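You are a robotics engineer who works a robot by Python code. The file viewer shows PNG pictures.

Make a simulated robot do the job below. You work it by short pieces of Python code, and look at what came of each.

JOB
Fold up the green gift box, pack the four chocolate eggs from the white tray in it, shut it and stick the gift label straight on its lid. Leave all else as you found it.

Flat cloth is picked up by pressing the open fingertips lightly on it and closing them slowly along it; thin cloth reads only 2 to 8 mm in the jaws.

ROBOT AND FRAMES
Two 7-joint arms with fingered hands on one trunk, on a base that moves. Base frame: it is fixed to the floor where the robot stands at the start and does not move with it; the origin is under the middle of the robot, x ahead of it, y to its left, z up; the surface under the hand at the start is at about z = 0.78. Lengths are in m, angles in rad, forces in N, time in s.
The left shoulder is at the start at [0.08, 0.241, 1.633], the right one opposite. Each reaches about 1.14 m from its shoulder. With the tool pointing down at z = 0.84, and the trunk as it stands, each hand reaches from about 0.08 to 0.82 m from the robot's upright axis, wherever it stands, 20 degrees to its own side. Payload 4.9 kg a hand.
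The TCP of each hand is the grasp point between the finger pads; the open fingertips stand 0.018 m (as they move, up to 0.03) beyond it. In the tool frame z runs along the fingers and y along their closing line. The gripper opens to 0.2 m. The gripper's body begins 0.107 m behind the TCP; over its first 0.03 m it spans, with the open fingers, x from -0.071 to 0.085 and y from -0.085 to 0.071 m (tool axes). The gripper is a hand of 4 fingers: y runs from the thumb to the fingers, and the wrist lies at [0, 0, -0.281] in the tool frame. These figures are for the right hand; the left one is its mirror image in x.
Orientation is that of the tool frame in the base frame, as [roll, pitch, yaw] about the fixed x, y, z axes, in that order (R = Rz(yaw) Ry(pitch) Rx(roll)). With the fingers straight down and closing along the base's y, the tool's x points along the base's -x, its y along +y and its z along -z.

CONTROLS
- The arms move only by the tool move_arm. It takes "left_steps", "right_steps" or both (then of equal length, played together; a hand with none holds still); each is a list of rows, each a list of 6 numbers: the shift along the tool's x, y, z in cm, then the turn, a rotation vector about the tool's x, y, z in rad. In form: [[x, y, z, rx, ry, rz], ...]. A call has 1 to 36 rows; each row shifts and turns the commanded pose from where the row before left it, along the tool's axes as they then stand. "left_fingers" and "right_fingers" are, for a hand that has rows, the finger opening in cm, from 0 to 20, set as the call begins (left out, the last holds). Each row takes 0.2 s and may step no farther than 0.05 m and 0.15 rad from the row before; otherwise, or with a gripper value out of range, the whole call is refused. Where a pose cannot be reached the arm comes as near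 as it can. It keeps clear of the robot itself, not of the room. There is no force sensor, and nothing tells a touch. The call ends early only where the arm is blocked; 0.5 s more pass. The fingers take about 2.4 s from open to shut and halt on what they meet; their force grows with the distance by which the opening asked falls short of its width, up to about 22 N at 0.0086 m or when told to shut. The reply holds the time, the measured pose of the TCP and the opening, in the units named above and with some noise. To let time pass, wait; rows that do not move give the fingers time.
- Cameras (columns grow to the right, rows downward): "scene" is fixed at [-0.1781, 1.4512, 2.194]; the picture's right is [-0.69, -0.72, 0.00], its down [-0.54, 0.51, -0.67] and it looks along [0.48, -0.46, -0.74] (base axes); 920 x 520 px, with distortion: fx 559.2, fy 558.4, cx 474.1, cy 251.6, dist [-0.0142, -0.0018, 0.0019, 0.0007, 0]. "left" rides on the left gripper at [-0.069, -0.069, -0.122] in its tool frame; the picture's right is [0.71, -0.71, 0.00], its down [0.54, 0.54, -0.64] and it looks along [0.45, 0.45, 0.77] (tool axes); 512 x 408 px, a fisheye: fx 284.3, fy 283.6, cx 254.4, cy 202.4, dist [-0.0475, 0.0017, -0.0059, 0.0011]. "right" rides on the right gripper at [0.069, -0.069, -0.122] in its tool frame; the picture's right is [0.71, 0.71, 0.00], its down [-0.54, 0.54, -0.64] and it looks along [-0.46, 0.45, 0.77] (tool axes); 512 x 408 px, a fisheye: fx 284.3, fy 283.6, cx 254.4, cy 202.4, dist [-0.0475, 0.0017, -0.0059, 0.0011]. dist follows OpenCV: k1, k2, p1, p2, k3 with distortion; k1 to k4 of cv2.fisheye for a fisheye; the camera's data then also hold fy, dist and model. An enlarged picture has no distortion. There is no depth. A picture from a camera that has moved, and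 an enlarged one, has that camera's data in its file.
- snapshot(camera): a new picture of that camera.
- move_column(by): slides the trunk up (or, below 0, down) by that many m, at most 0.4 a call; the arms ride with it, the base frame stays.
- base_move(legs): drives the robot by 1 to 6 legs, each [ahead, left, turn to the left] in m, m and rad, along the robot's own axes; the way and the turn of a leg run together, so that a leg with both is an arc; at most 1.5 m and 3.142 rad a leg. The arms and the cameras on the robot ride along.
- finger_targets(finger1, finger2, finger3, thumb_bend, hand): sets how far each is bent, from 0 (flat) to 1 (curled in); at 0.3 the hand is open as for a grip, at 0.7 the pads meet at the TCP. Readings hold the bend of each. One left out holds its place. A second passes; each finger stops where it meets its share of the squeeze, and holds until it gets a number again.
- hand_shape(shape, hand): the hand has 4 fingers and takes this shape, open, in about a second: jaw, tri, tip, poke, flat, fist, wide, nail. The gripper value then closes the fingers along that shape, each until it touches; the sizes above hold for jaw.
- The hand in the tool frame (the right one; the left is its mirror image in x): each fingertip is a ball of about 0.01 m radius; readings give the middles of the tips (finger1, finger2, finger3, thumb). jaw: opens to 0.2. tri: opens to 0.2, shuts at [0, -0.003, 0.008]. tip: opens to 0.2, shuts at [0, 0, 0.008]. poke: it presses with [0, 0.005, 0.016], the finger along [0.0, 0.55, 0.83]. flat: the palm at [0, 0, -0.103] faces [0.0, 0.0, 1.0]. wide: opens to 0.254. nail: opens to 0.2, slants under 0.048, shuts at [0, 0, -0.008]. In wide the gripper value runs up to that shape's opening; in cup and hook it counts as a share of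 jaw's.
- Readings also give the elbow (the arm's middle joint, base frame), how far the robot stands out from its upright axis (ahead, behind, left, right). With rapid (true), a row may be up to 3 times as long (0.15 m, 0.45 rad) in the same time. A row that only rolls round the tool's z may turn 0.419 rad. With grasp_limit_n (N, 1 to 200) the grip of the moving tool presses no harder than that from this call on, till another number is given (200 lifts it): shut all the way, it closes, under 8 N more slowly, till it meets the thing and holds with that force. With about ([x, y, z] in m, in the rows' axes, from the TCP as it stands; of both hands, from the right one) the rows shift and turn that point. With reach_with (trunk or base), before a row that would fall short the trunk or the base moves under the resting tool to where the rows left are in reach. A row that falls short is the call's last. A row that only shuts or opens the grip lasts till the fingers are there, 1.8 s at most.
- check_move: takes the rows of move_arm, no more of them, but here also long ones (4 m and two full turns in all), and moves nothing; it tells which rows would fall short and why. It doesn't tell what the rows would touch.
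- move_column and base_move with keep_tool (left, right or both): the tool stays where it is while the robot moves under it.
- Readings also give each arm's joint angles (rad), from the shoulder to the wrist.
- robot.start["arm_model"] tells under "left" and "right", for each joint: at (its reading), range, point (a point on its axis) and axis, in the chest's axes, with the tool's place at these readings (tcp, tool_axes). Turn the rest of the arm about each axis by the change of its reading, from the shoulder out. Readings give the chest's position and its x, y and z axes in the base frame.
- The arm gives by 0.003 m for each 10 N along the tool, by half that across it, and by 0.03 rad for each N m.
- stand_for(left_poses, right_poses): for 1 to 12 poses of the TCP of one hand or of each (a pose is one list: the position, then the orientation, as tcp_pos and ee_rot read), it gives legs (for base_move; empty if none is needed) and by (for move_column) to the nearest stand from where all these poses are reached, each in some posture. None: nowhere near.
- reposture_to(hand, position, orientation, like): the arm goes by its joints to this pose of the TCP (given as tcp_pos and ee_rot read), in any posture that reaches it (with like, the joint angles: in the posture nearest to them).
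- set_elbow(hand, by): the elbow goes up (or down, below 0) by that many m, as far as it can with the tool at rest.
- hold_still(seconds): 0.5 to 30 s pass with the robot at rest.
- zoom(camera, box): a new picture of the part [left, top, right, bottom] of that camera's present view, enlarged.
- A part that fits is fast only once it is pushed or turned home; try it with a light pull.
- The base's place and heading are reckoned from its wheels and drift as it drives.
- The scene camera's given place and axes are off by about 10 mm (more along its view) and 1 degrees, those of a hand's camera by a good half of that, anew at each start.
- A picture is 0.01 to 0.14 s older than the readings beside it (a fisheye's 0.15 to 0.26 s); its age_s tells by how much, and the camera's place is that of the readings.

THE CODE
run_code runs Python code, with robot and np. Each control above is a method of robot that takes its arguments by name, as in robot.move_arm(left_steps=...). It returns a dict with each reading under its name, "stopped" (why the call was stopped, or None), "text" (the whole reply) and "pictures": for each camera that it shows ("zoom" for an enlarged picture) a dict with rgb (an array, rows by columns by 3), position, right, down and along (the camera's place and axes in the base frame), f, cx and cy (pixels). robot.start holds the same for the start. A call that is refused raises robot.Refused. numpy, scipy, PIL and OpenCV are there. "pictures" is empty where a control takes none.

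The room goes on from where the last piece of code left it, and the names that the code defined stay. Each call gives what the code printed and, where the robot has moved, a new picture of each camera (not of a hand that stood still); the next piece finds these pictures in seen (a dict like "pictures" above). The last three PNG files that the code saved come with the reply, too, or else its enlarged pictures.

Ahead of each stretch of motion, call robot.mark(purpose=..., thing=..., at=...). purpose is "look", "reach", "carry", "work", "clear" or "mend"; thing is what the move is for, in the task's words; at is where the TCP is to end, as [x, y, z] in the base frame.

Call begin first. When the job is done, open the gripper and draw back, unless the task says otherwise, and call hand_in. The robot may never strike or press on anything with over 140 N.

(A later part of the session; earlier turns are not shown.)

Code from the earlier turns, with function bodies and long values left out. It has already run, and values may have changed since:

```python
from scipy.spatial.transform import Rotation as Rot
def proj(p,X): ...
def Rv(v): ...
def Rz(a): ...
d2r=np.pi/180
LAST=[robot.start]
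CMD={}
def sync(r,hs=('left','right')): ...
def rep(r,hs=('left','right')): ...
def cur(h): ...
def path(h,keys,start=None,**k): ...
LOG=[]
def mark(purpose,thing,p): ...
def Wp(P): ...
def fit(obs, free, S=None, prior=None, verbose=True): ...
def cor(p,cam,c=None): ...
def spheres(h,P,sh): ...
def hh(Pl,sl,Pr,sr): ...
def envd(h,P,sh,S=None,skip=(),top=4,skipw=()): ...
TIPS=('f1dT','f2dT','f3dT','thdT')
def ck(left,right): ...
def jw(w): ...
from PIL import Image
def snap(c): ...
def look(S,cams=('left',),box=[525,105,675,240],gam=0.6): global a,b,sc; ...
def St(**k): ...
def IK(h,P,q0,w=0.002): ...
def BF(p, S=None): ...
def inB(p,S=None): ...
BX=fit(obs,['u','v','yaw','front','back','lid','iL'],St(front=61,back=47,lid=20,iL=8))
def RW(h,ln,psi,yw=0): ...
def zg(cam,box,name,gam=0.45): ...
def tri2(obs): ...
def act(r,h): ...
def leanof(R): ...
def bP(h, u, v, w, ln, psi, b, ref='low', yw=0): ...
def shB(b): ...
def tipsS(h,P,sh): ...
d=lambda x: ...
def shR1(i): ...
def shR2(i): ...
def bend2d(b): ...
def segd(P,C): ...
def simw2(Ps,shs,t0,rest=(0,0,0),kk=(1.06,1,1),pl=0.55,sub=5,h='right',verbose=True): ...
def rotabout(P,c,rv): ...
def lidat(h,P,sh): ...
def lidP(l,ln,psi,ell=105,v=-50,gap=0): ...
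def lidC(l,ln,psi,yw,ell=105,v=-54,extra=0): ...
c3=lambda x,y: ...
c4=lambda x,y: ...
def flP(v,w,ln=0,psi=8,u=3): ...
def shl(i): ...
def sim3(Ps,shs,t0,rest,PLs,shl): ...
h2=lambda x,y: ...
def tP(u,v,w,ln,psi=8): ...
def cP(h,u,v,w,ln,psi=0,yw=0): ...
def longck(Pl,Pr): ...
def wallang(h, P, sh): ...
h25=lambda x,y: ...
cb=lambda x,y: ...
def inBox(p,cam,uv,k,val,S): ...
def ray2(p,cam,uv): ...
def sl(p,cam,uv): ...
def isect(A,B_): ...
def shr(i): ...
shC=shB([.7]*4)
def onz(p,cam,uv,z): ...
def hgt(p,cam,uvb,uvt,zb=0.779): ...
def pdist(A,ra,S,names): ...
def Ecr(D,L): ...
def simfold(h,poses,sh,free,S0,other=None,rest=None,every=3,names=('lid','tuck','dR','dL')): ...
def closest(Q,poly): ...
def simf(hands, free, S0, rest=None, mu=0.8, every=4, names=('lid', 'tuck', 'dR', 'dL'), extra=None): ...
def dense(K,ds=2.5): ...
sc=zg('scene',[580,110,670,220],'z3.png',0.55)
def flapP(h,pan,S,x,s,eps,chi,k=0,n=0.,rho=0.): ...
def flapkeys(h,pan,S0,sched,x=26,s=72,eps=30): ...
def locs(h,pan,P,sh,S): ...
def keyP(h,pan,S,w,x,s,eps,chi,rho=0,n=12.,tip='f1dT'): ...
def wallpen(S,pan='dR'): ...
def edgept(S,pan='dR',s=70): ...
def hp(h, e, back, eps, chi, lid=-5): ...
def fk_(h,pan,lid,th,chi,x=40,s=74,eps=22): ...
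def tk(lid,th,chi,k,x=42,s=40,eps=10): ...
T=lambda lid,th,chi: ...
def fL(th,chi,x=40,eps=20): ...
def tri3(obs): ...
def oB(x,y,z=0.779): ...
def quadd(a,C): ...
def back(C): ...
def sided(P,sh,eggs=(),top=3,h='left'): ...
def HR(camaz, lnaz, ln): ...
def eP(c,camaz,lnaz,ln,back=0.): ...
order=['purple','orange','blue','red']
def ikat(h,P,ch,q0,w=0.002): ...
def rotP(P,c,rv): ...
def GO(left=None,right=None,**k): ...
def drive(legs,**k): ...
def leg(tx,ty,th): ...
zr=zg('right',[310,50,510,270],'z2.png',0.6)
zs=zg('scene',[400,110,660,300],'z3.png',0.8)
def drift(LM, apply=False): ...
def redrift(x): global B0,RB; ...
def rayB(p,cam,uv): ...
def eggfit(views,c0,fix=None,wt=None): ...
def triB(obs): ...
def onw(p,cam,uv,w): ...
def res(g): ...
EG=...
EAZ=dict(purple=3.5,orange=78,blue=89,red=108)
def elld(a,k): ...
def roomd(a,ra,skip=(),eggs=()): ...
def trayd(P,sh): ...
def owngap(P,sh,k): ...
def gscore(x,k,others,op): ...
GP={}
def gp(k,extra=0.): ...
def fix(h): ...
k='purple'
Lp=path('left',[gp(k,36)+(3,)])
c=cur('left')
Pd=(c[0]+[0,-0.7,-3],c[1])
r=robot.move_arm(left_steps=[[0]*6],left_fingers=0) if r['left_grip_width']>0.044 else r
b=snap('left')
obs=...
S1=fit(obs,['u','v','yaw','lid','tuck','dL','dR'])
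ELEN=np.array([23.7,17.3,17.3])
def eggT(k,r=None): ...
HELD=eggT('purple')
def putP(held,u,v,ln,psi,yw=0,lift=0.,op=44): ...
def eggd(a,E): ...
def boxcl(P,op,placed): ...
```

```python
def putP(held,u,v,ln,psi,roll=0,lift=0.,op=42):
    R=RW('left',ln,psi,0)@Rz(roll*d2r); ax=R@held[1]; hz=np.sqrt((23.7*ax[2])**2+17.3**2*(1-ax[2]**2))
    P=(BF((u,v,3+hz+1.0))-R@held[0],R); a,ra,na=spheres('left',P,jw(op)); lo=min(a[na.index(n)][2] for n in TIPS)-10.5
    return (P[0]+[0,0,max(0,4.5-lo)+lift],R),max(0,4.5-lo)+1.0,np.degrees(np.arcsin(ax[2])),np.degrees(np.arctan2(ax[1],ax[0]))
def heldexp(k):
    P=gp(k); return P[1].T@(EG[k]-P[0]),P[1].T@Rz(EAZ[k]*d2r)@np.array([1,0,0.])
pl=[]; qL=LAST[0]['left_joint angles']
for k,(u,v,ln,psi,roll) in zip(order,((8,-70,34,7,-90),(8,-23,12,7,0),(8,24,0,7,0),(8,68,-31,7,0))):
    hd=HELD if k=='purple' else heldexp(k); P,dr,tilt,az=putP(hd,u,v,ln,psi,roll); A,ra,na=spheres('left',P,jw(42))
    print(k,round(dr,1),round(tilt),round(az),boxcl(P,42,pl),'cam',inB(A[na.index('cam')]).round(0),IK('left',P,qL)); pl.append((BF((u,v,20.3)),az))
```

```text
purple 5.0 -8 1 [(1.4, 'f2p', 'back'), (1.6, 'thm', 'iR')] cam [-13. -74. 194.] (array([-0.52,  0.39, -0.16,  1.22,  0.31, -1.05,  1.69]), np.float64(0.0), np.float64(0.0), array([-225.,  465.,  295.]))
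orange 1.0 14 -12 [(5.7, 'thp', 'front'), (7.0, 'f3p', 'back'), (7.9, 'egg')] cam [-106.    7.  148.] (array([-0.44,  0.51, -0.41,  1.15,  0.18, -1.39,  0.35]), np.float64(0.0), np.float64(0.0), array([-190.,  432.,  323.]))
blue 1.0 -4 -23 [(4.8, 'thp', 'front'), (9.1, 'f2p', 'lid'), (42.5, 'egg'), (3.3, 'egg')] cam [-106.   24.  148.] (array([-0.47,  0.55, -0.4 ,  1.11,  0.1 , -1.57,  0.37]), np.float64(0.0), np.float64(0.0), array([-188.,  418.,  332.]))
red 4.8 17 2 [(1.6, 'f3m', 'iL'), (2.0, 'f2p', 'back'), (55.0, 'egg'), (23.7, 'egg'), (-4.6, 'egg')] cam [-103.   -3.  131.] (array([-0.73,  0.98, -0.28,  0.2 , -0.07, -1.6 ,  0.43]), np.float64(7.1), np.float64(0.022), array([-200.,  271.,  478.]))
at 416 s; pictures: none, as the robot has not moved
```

```python
from scipy.interpolate import PchipInterpolator, CubicSpline
from scipy.spatial.transform import Slerp
def spl(keys,ds=46,da=0.14,ease=(1,1)):
    Pp=np.array([k[0] for k in keys],float); Rr=Rot.from_matrix([k[1] for k in keys]); t=np.r_[0,np.cumsum(np.linalg.norm(np.diff(Pp,axis=0),axis=1)+1)]
    cs=PchipInterpolator(t,Pp); sr=Slerp(t,Rr); tt=np.linspace(0,t[-1],1500); Q=cs(tt); RR=sr(tt)
    cst=np.maximum(np.linalg.norm(np.diff(Q,axis=0),axis=1)/ds,(RR[1:]*RR[:-1].inv()).magnitude()/da); s_=np.r_[0,np.cumsum(cst)]
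    n=int(np.ceil(s_[-1]+0.9*(ease[0]+ease[1]))); w=np.ones(n)
    if ease[0]: w[0]=0.4; w[1]=0.7
    if ease[1]: w[-1]=0.4; w[-2]=0.7
    ti=np.interp(np.cumsum(w)/w.sum()*s_[-1],s_,tt); return [(cs(x),sr(min(x,t[-1])).as_matrix()) for x in ti]
def allcl(P,op,eggs=()):
    a=sided(P,jw(op),eggs=eggs,top=1)[0]; e=envd('left',P,jw(op),skipw=('base','CARD','WALL'),top=1)[0]; return min(a,e)
def blend(R0,R1,s_): return Rv(Rot.from_matrix(R1@R0.T).as_rotvec()*s_)@R0
def carry(P0,Ph,via):
    up=(P0[0]-P0[1][:,2]*42,P0[1]); pts=via+[(150,752,195),(45,610,205),(-45,370,195),BF((-62,120,175))]
    keys=[P0,up]+[(np.array(p,float),blend(P0[1],Ph[1],s_)) for p,s_ in zip(pts,[0]*len(via)+[0.03,0.2,0.55,0.9])]+[Ph]
    return keys
def hover(Pp,du=-32,dv=14,w=132): q=inB(Pp[0]); return (BF((q[0]+du,q[1]+dv,w)),Pp[1])
Pp,dr,_,_=putP(HELD,7,-66,28,7,-90); Ph=hover(Pp)
keys=carry(cur('left'),Ph,[(335,782,135),(262,790,168)]); Lp=spl(keys)
print(len(Lp),dr,[allcl(P,36,order[1:]) for P in Lp]); print(ck(Lp,None), min(hh(P,jw(36),act(LAST[0],'right'),shC) for P in Lp))
```

```text
28 2.9578318574421374 [(14.9, 'f2p', 'WALL'), (20.5, 'f2p', 'WALL'), (39.4, 'cam', 'acard'), (44.1, 'cam', 'acard'), (49.0, 'thm', 'cap2'), (34.9, 'thdT', 'cap2'), (41.2, 'thdT', 'cap2'), (54.5, 'f1dT', 'cap2'), (65.8, 'f2dT', 'cap2'), (89.8, 'f2dT', 'cap2'), (123.2, 'f2d', 'cap2'), (144.6, 'f2m', 'acard'), (157.3, 'f2m', 'acard'), (168.4, 'f2m', 'acard'), (166.9, 'f1dT', 'BRICK'), (162.3, 'f2dT', 'BRICK'), (156.3, 'f2dT', 'BRICK'), (157.9, 'f2dT', 'BRICK'), (139.2, 'f1m', 'dL'), (103.6, 'f1m', 'dL'), (74.4, 'f1m', 'dL'), (58.0, 'f1m', 'dL'), (50.0, 'f2m', 'dL'), (31.1, 'f2p', 'dL'), (35.0, 'f2p', 'dL'), (23.9, 'palm', 'tuck'), (15.7, 'palm', 'tuck'), (11.6, 'palm', 'tuck')]
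every row is in reach (104.3, 'thp', 'f2m')
at 416 s; pictures: scene
```

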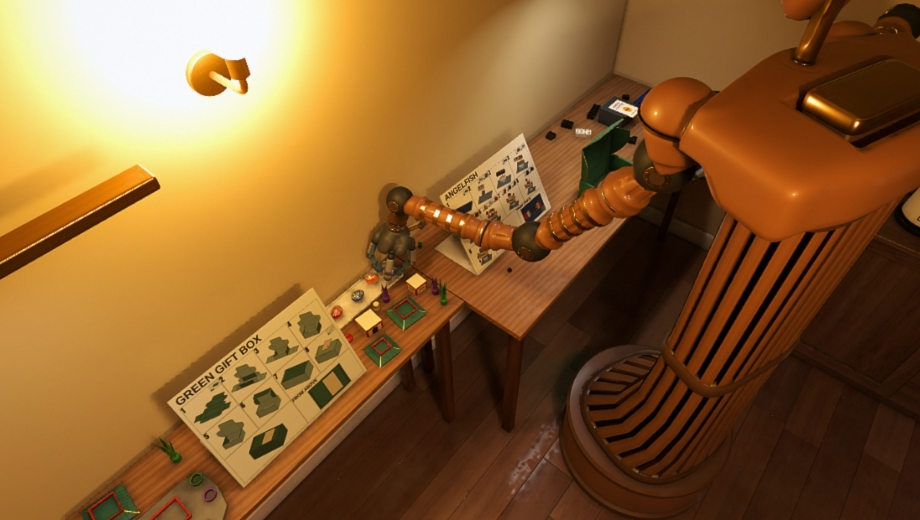

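```python
Ph=hover(Pp,du=-40); keys=carry(cur('left'),Ph,[(335,782,135),(262,790,168)])
mark('carry','purple chocolate egg into the gift box',Pp[0])
r=GO(left=path('left',[keys[1]+(2,)]))
assert r['left_grip_width']>0.028
z5=zg('left',[190,130,350,290],'z1.png',0.7)
Lp=spl(keys[1:]); r=GO(left=Lp)
look(BX,('left',),box=[555,85,675,220])
```

```text
t 417.3 stopped None base [0.1048, 0.3336, -0.224] chest z 1.4716
  left tcpB [367.9 771.4  76.1] err [-0.9  2.7  2.4] [-5.  1. -6.] w 0.0334 wide [0.65, 0.63, 0.63, 0.63]
    tipsB [[381.6, 752.6, 66.4], [392.2, 787.3, 73.8], [355.5, 796.4, 70.1], [346.9, 759.3, 62.5]] q [0.571, 0.511, 0.005, 1.227, -0.178, -1.587, 0.421]
t 425.8 stopped None base [0.1048, 0.3336, -0.224] chest z 1.4737
  left tcpB [-78.9 -42.4 137.4] err [-1.6  3.5  5.4] [-2.  2. -5.] w 0.0 wide [0.69, 0.68, 0.69, 0.7]
    tipsB [[-72.1, -53.9, 132.5], [-68.5, -40.7, 125.1], [-83.4, -39.2, 123.5], [-86.9, -53.3, 131.3]] q [-1.524, 1.147, 1.831, 1.562, -0.625, -1.169, 0.768]
at 427 s; pictures: scene, left, sc.png, o1.png, o3.png
```

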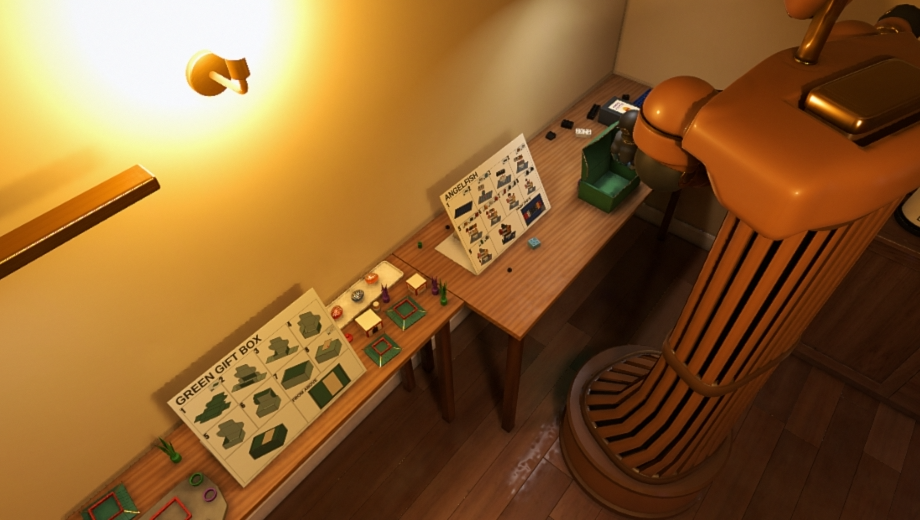

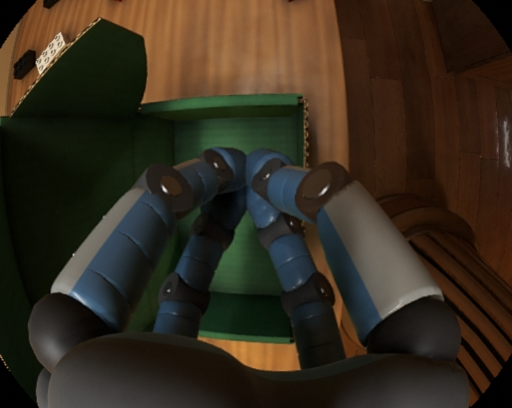

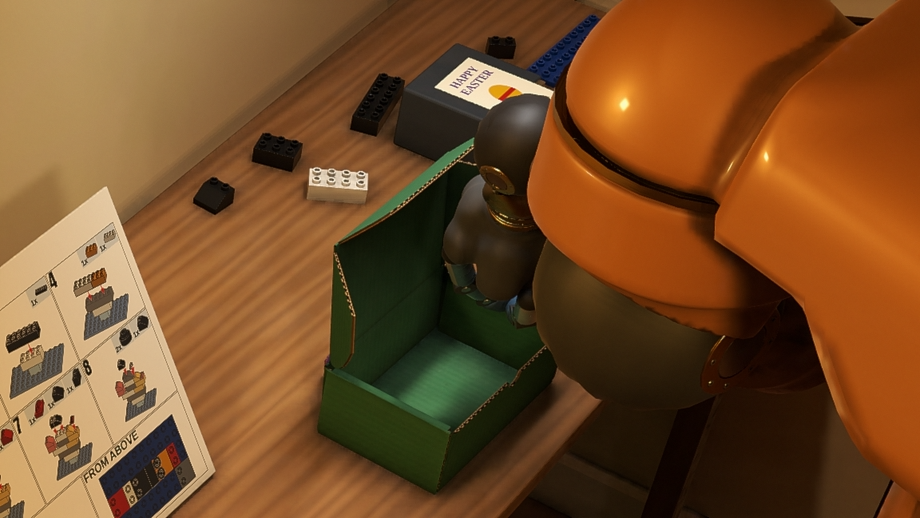

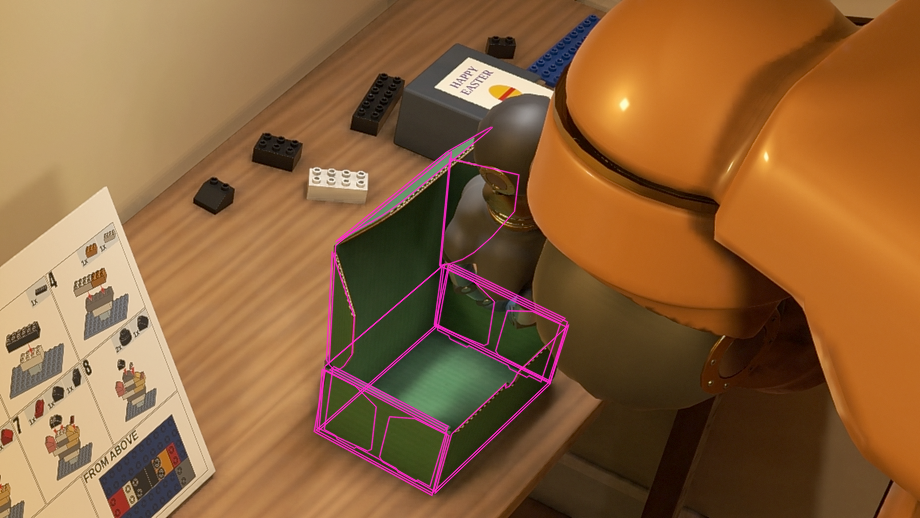

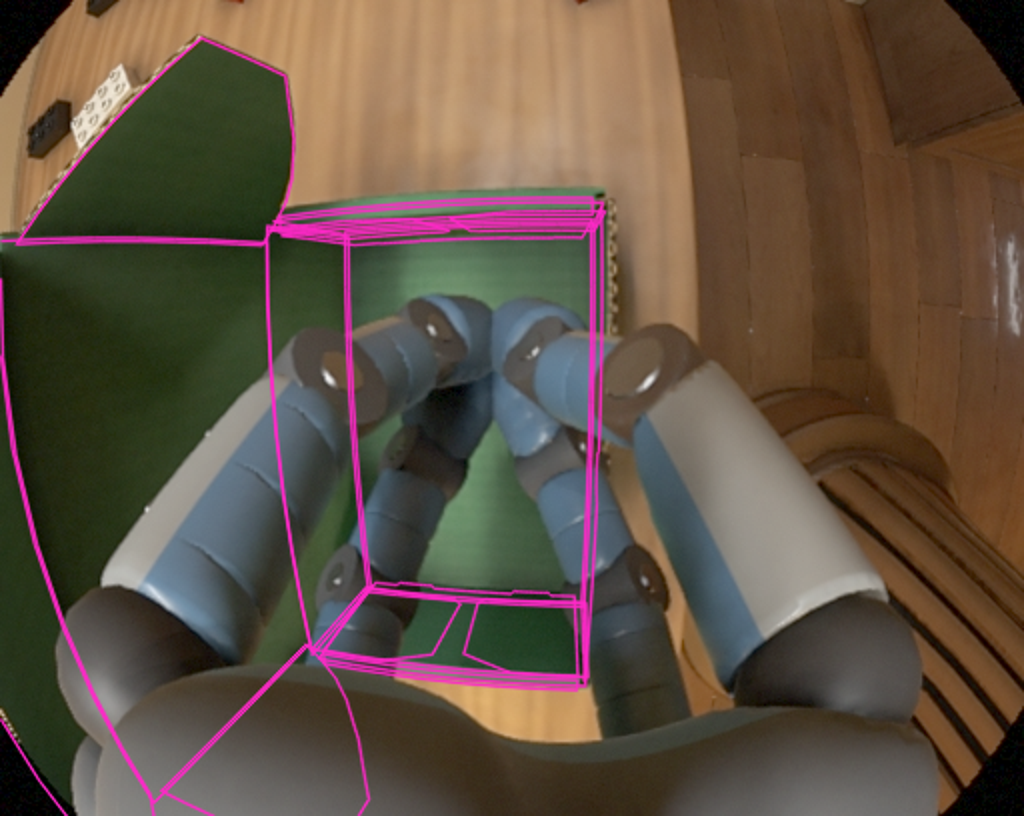

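```python
s1=zg('scene',[555,160,615,200],'z1.png',0.6); s2=zg('scene',[320,190,580,350],'z2.png',0.8); Image.fromarray(np.asarray((255*(z5['rgb']/255.)**0.7),np.uint8)).save('z3.png')
print(LAST[0]['left_elbow'],LAST[0]['right_elbow'],LAST[0]['text'][-400:])
```

```text
[0.2042, 0.1488, 1.2806] [0.1345, -0.3648, 1.5052] , -2.55, 2.288, 0.524, -0.295, 0.742]
right_elbow: [0.1345, -0.3648, 1.5052]
left joints allow a turn about the tool's z of: [4.712, -0.524]
trunk travel left (down, up): [-0.49, 0.35]
robot x, y, heading: [0.1048, 0.3336, -0.224]
stands out: [0.655, 0.3, 0.324, 0.77]
chest position: [0.1048, 0.3283, 1.4737]
chest axes: [[0.9753, -0.2208, -0.0027], [0.2208, 0.9753, 0.0038], [0.0018, -0.0043, 1.0]]
at 429 s; pictures: z1.png, z2.png, z3.png
```

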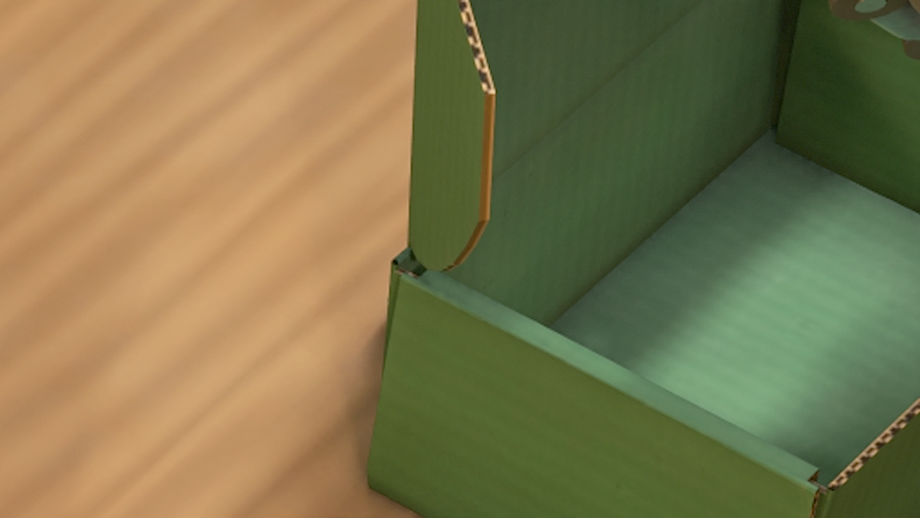

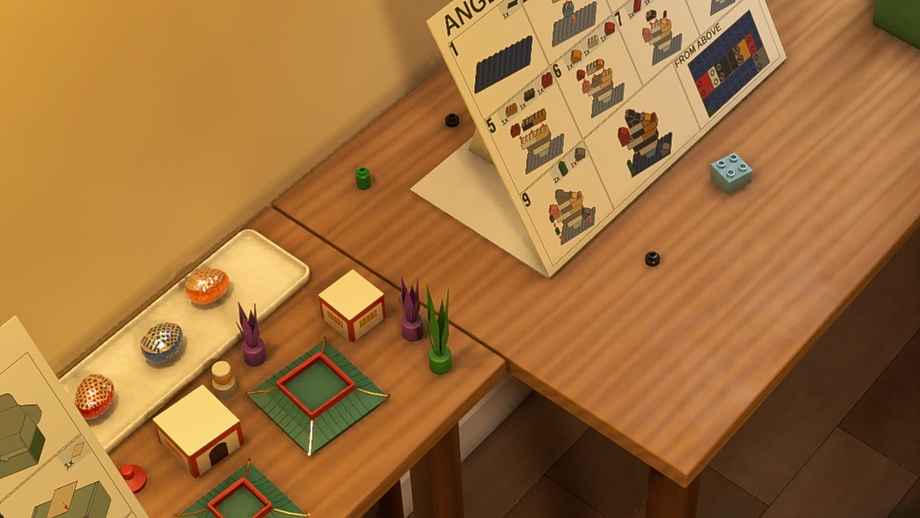

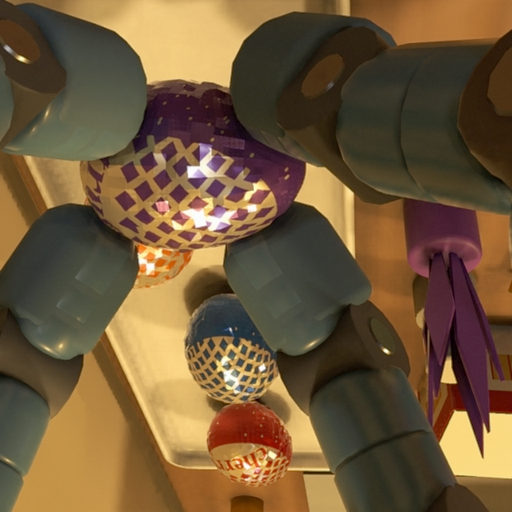

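```python
s1=zg('scene',[520,70,700,220],'z1.png',0.7); b=snap('left'); Image.fromarray((255*(b['rgb']/255.)**0.6).astype(np.uint8)).resize((1024,816)).save('z2.png')
a=snap('right'); Image.fromarray((255*(a['rgb']/255.)**0.55).astype(np.uint8)).resize((1024,816)).save('z3.png')
```

```text
at 432 s; pictures: z1.png, z2.png, z3.png
```

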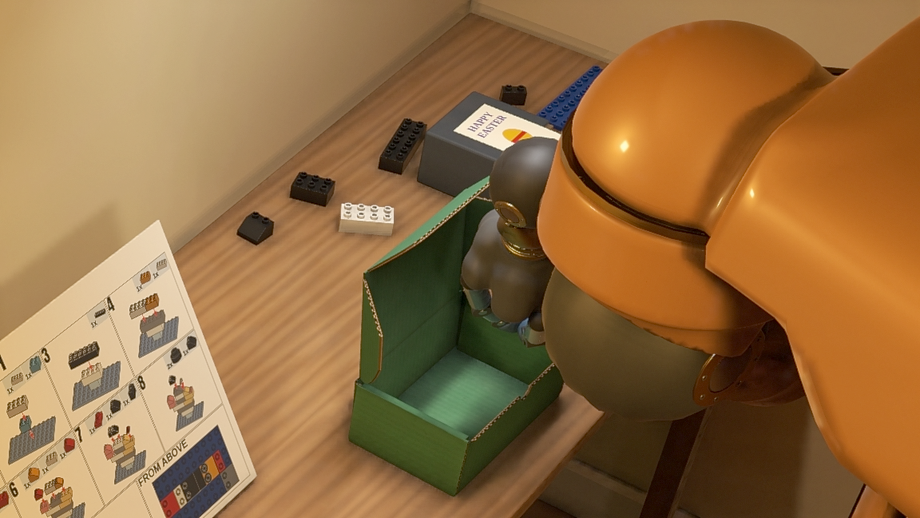

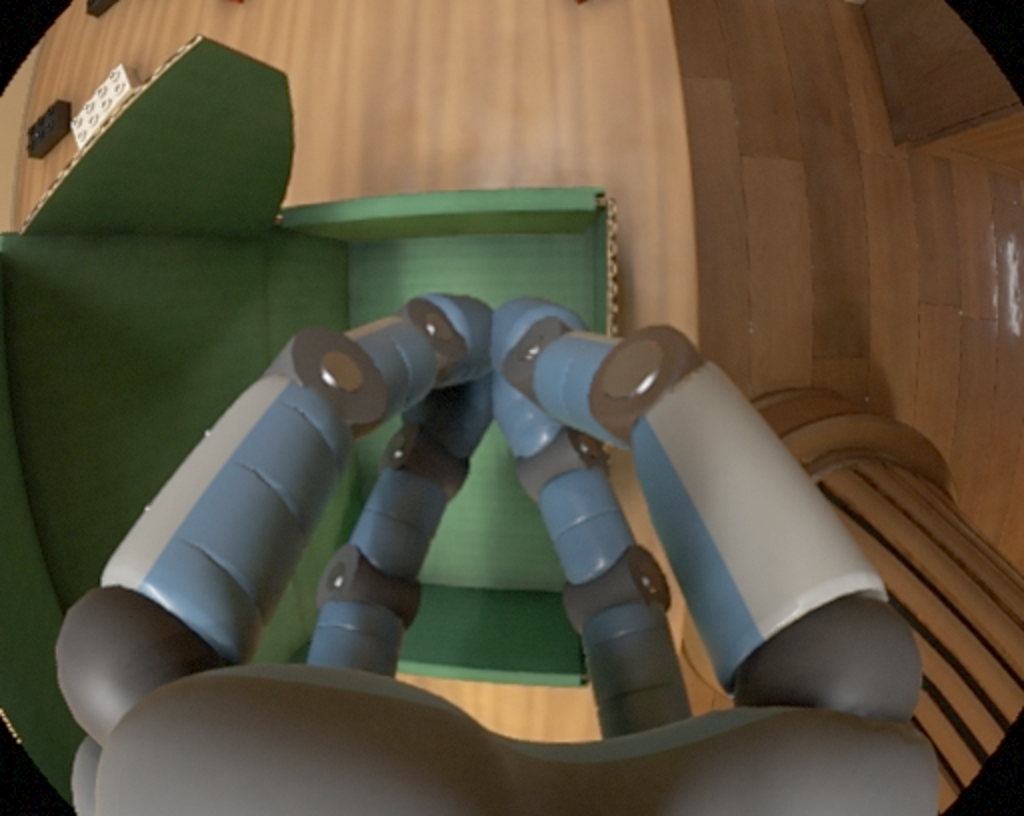

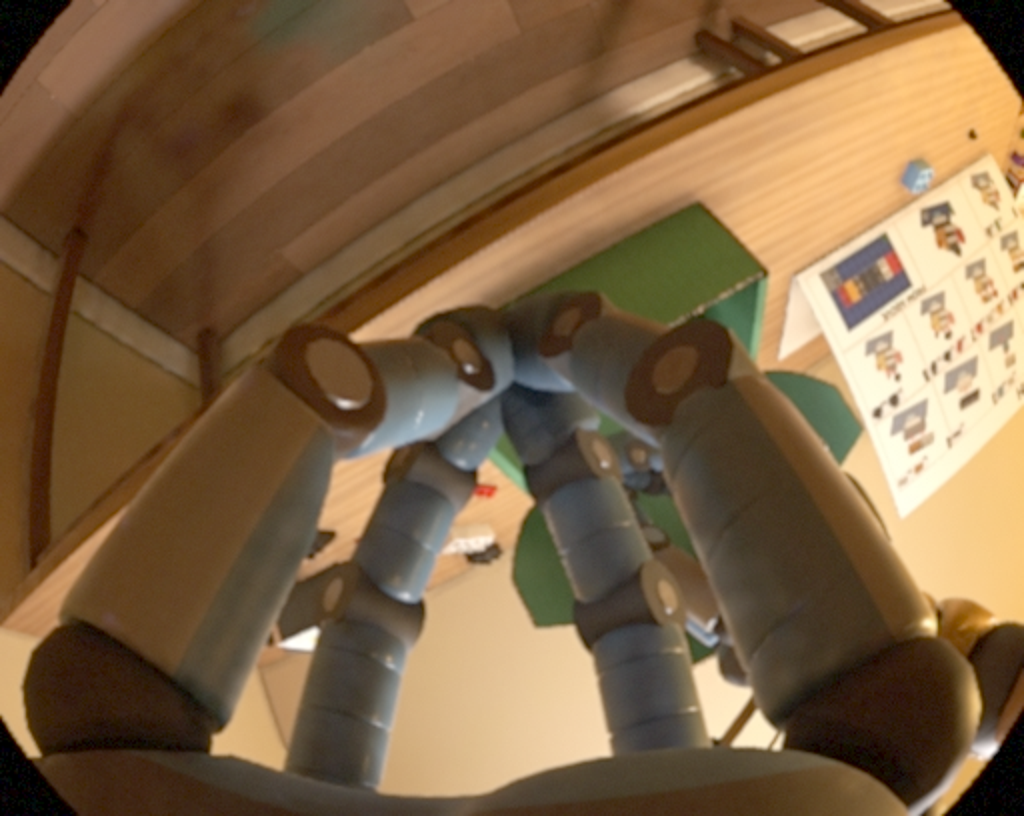

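```python
im=(255*(sc['rgb']/255.)**0.55).astype(np.uint8); Image.fromarray(im[320:400,290:400]).resize((880,640),Image.BICUBIC).save('z1.png')
print(onw(sc,'scene',(327,360),17))
s1=zg('scene',[520,70,700,220],'z2.png',0.7); print(robot.snapshot(camera='scene').get('t'))
print([ (l['t'],l['left_grip_width']) for l in LOG[-4:]])
```

```text
[75.4 10.9 17. ]
None
[(414.1, 0.0496), (415.8, 0.0339), (417.3, 0.0334), (425.8, 0.0)]
at 435 s; pictures: z1.png, z2.png
```

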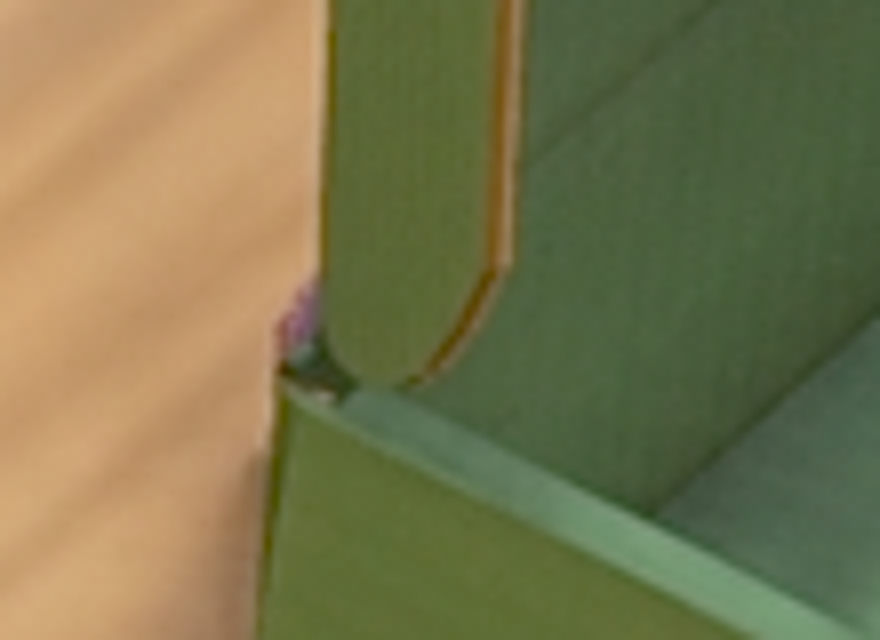

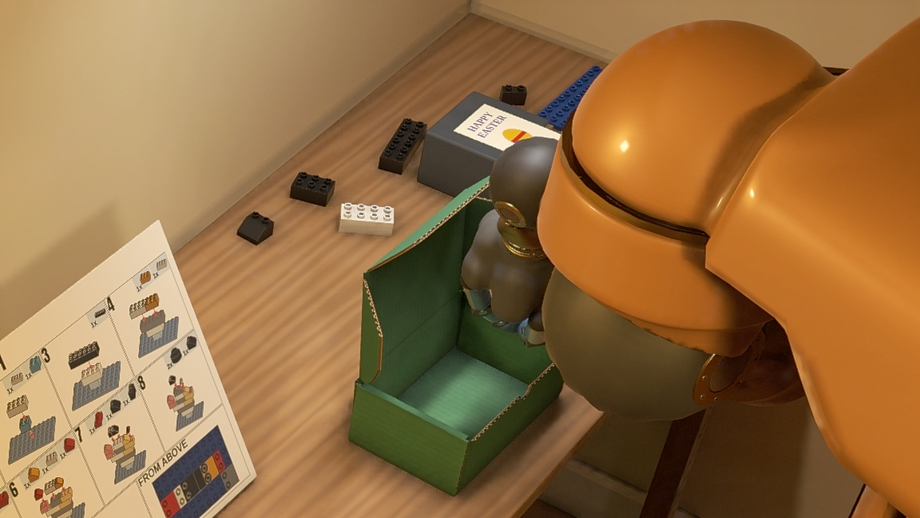

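```python
fix('left')
obs=[('left',b,(100,18),'dR',(243,-166.5,1.5)),('left',b,(144,37),'dR',(202,-166.5,1.5)),('left',b,(302,94),'oR',(-67.5,-186.5,-1.5)),('left',b,(293,341),'sL',(-63.5,186.5,-1.5)),('left',b,(174,122),'base',(65,-99.5,1.5)),('left',b,(140,108),'oR',(67.5,-186.5,-1.5))]
S1=fit(obs,['u','v','yaw','lid','dR']); 
c=cur('left'); Rl=HR(-100,75,24)
keys=[c,(np.array([-85,80,185.]),c[1]),(np.array([-20,215,200.]),blend(c[1],Rl,.4)),(np.array([85,185,185.]),blend(c[1],Rl,.8)),(np.array([128,95,160.]),Rl)]
Lp=spl(keys); print(len(Lp),[allcl(P,0) for P in Lp]); print(ck(Lp,None)); print(IK('left',Lp[-1],LAST[0]['left_joint angles']))
```

```text
{'u': -40.7, 'v': -5.0, 'yaw': -6.3, 'lid': -2.6, 'dR': 46.4} res [0.4 0.4 0.6 1.8 0.8 2.5]
13 [(24.2, 'palm', 'tuck'), (32.6, 'palm', 'tuck'), (50.9, 'palm', 'tuck'), (52.6, 'f2p', 'dL'), (53.1, 'f2m', 'dL'), (55.3, 'f1m', 'dL'), (63.1, 'f1d', 'dL'), (56.3, 'f1d', 'dL'), (51.9, 'thd', 'dL'), (53.2, 'thm', 'dL'), (31.8, 'f2p', 'acard'), (25.9, 'thp', 'lid'), (19.4, 'thp', 'lid')]
every row is in reach
(array([-0.99,  1.15,  1.7 ,  1.39, -0.77, -1.51,  0.55]), np.float64(0.0), np.float64(0.0), array([-246.,  239.,  508.]))
at 437 s; pictures: scene
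```

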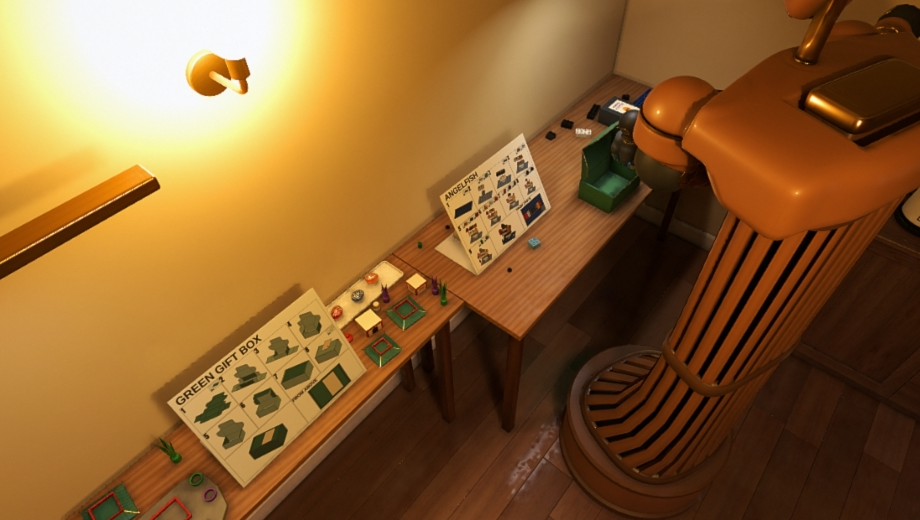

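```python
BX.update(S1)
mark('mend','purple chocolate egg that rolled behind the box',Lp[-1][0])
r=GO(left=Lp)
look(BX,('left',),box=[545,85,675,225])
```

```text
t 440.3 stopped None base [0.1048, 0.3337, -0.224] chest z 1.4726
  left tcpB [130.   94.2 159. ] err [ 2.  -0.8 -1. ] [-1. -2.  3.] w 0.0 wide [0.69, 0.68, 0.69, 0.7]
    tipsB [[135.8, 82.9, 152.6], [138.7, 96.8, 145.5], [123.8, 99.0, 146.2], [120.7, 84.4, 153.1]] q [-1.011, 1.093, 1.623, 1.419, -0.691, -1.562, 0.593]
at 441 s; pictures: scene, left, sc.png, o1.png, o3.png
```

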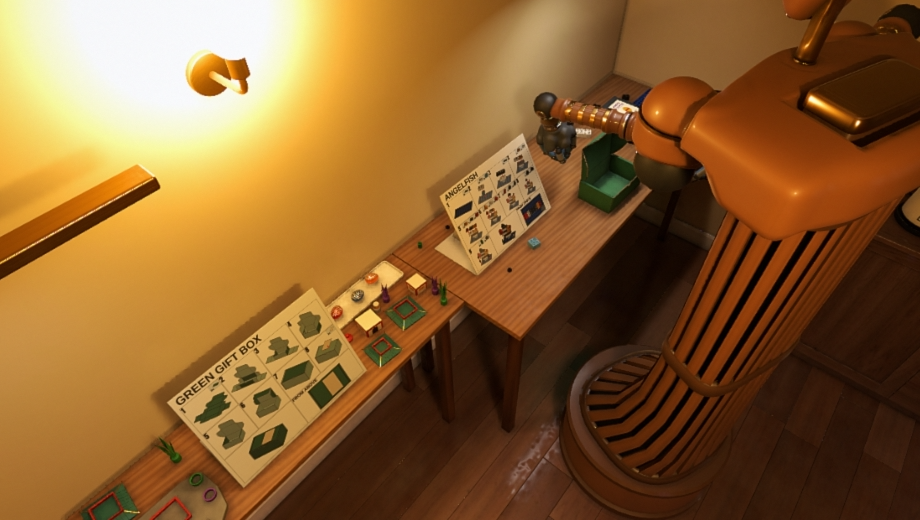

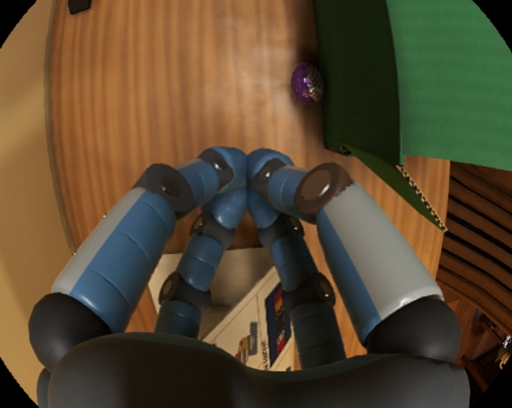

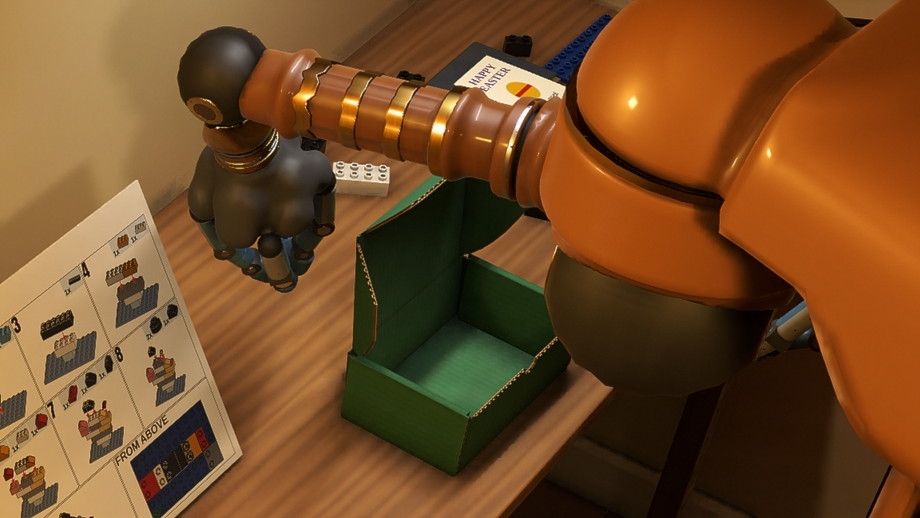

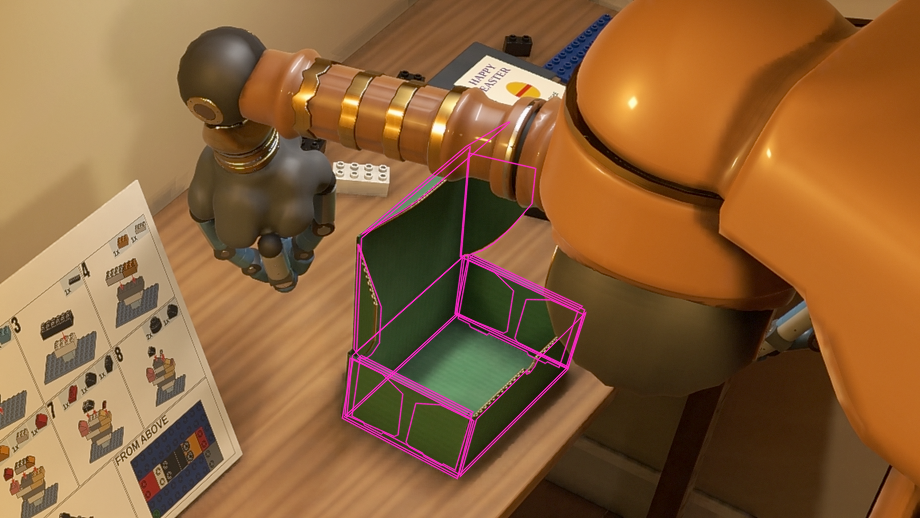

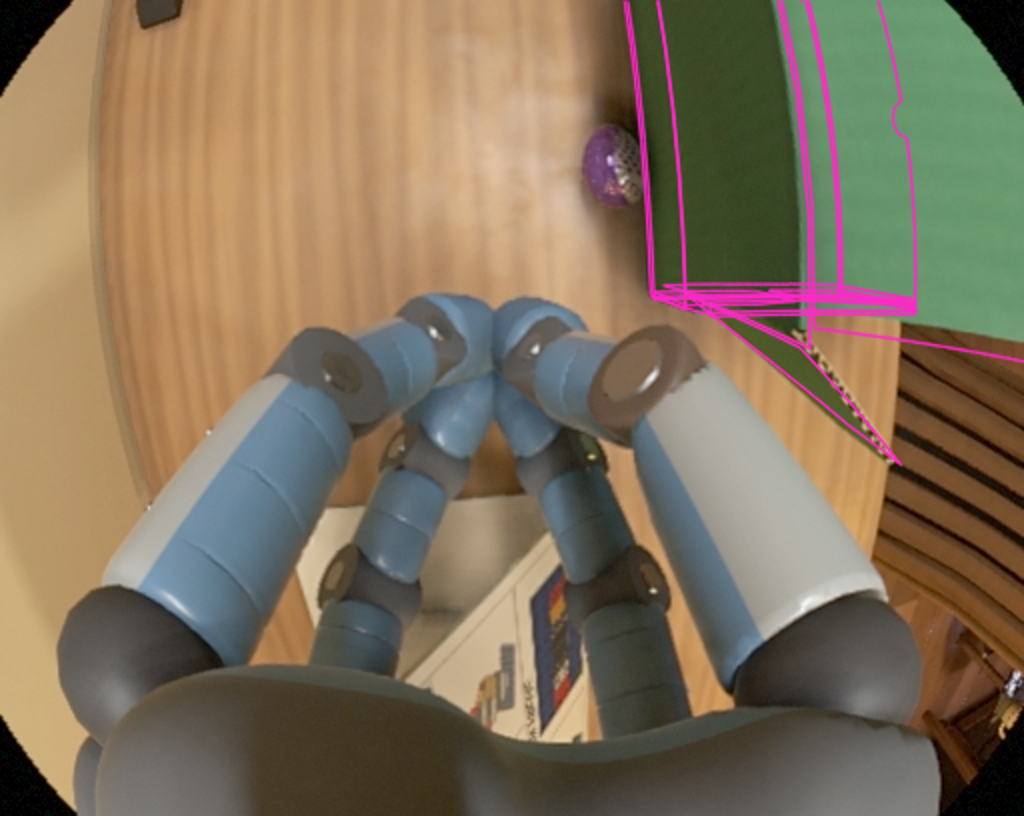

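```python
z6=zg('left',[275,50,345,120],'z1.png',0.5)
print(onw(b,'left',(307,83),17.3),inB(onw(b,'left',(307,83),17.3)))
print(robot.start['arm_model']['left']['range']); print(robot.hand_shape.__doc__)
```

```text
[50.9 18.7 17.3] [88.42131249 33.57020828 17.3       ]
[[-1.8675, 1.8675], [-1.15192, 2.16421], [-2.56563, 2.56563], [0.03491, 2.56563], [-2.86234, 2.86234], [-2.00713, 2.00713], [-3.00197, 3.00197]]
None
at 443 s; pictures: z1.png
```

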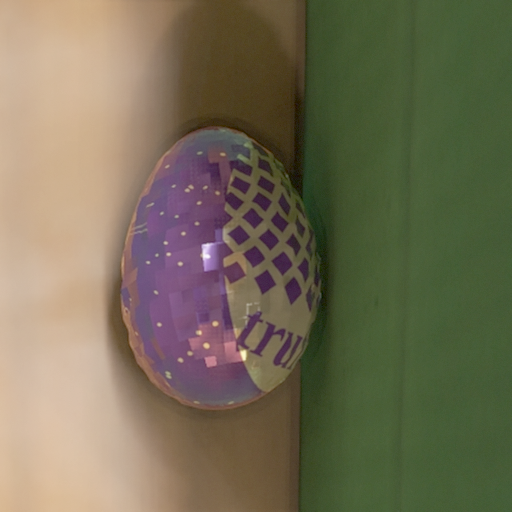

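```python
x=eggfit([(z6,'left',[(215,128),(170,150),(137,210),(122,275),(135,345),(175,397),(220,409),(270,392),(308,345),(321,275),(300,195),(262,145)])],np.array([51,19,17.]),fix=(17.3,23.5,17.2))
EG['purple']=x[:3].copy(); EAZ['purple']=x[5]
def lowtip(P,op): a,ra,na=spheres('left',P,jw(op)); return min(a[na.index(n)][2] for n in TIPS)
def deepP(c,camaz,lnaz,ln,floor,op=50,gap=0.3):
    P=eP(c,camaz,lnaz,ln,0); bk=(floor+10+gap-lowtip(P,op))/np.cos(ln*d2r); return eP(c,camaz,lnaz,ln,bk),bk
for ln in (10,13,16):
    P,bk=deepP(EG['purple'],BX['yaw']-90,BX['yaw'],ln,0,op=42); out=[]
    for up in (0,26):
        Q=(P[0]+[0,0,up],P[1])
        for du in np.arange(0,70,1.):
            e=envd('left',Q,jw(50),St(u=BX['u']-du),skipw=('table',),top=1)[0]
            if e[0]>-1: break
        out.append((du,e))
    print(ln,'behind centre',round(bk,1),out,[ (cz,round(ikat('left',P,(0.1048,0.3337,cz,-0.224),LAST[0]['left_joint angles'])[1],1),ikat('left',P,(0.1048,0.3337,cz,-0.224),LAST[0]['left_joint angles'])[0].round(2).tolist()) for cz in (1.473,1.38,1.34)])
```

```text
[50.5 19.5 17.3 23.4 17.2 89.4] rms 0.33
10 behind centre -3.2 [(np.float64(43.0), (-0.5, 'palm', 'lid')), (np.float64(46.0), (-0.8, 'palm', 'lid'))] [(1.473, np.float64(0.2), [-0.7, 1.04, 1.34, 0.36, -1.05, -1.3, 1.41]), (1.38, np.float64(0.0), [-0.92, 1.09, 1.42, 0.81, -1.04, -1.52, 1.22]), (1.34, np.float64(0.0), [-0.96, 1.13, 1.41, 0.91, -1.06, -1.58, 1.18])]
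13 behind centre -2.1 [(np.float64(38.0), (-0.6, 'thp', 'lid')), (np.float64(41.0), (-0.9, 'thp', 'lid'))] [(1.473, np.float64(3.9), [-0.6, 1.06, 1.29, 0.2, -1.03, -1.29, 1.46]), (1.38, np.float64(0.0), [-0.87, 1.11, 1.41, 0.73, -1.04, -1.54, 1.24]), (1.34, np.float64(0.0), [-0.92, 1.14, 1.41, 0.84, -1.05, -1.61, 1.2])]
16 behind centre -1.0 [(np.float64(35.0), (-0.2, 'thp', 'lid')), (np.float64(38.0), (-0.5, 'thp', 'lid'))] [(1.473, np.float64(9.5), [-0.58, 1.06, 1.29, 0.2, -1.01, -1.32, 1.44]), (1.38, np.float64(0.1), [-0.8, 1.12, 1.4, 0.64, -1.04, -1.56, 1.27]), (1.34, np.float64(0.0), [-0.86, 1.15, 1.41, 0.76, -1.05, -1.63, 1.22])]
at 443 s; pictures: none, as the robot has not moved
```

```python
Pg,bk=deepP(EG['purple'],BX['yaw']-90,BX['yaw'],13,0,op=42)
mark('mend','purple chocolate egg behind the box',Pg[0])
z0=LAST[0]['chest position'][2]; r=robot.move_column(by=-0.09,keep_tool='left'); LOG.append(r); LAST[0]=r
CMD['right']=(CMD['right'][0]+[0,0,r['chest position'][2]-z0],CMD['right'][1]); rep(r); fix('left')
PA=(Pg[0]+d((52,4,34)),Pg[1]); PB=(Pg[0]+d((-2,0,27)),Pg[1])
c=cur('left'); keys=[c,((c[0]+PA[0])/2+d((8,0,0)),blend(c[1],Pg[1],0.6)),PA]
Lp=spl(keys,ease=(1,0)); print([allcl(P,50) for P in Lp]); Lp+=path('left',[PB+(6,)],start=PA)
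print(ck(Lp,None))
```

```text
t 445.2 stopped None base [0.1048, 0.3336, -0.224] chest z 1.3844
  left tcpB [130.9  94.  160.6] err [ 2.9 -1.   0.6] [-3. -4.  3.] w 0.0 wide [0.69, 0.68, 0.69, 0.7]
    tipsB [[136.7, 82.7, 154.3], [139.5, 96.6, 147.2], [124.7, 98.8, 147.8], [121.6, 84.1, 154.7]] q [-1.031, 1.183, 1.56, 1.534, -0.773, -1.684, 0.592]
  right tcpB [-283.5  -37.3   76.3] err [-1.3  1.6 -1.5] [-2. -2.  3.] w 0.0 wide [0.69, 0.7, 0.69, 0.7]
    tipsB [[-282.3, -24.4, 69.8], [-272.5, -33.7, 72.7], [-275.9, -45.6, 66.7], [-286.5, -37.0, 65.0]] q [1.389, 1.714, -2.552, 2.288, 0.522, -0.293, 0.738]
[(7.7, 'thp', 'tuck'), (8.7, 'thp', 'lid'), (13.5, 'thp', 'lid'), (14.8, 'thp', 'lid'), (9.2, 'thp', 'lid')]
every row is in reach
at 445 s; pictures: scene, right
```

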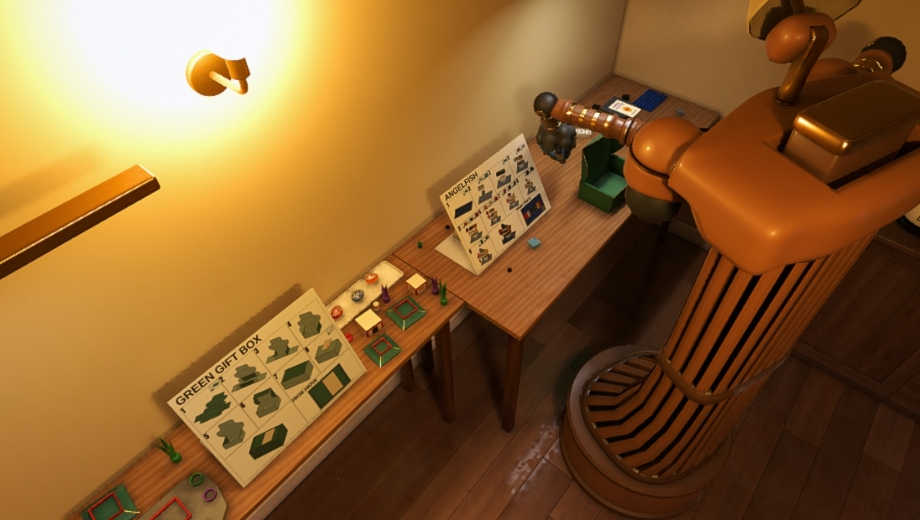

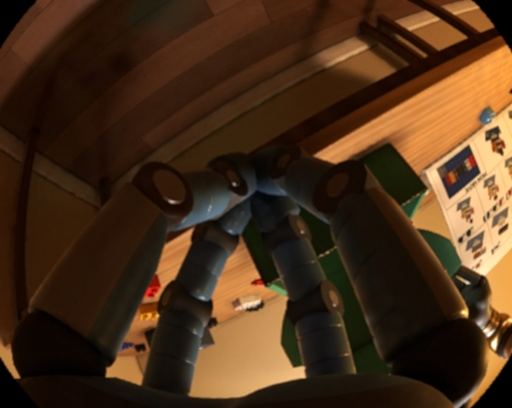

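```python
r=GO(left=Lp[:-2],lf=5.2)
look(St(u=BX['u']-25),('left',),box=[545,85,675,225])
```

```text
t 450.6 stopped None base [0.1048, 0.3336, -0.224] chest z 1.3844
  left tcpB [65.4 19.3 52.1] err [-2.5  0.3 -0.3] [ 2.  1. -1.] w 0.0519 wide [0.6, 0.6, 0.6, 0.59]
    tipsB [[85.3, -8.3, 38.4], [90.8, 41.4, 37.8], [43.0, 45.9, 48.6], [36.4, -3.1, 50.2]] q [-0.885, 1.136, 1.417, 0.808, -1.056, -1.587, 1.194]
at 451 s; pictures: scene, left, sc.png, o1.png, o3.png
```

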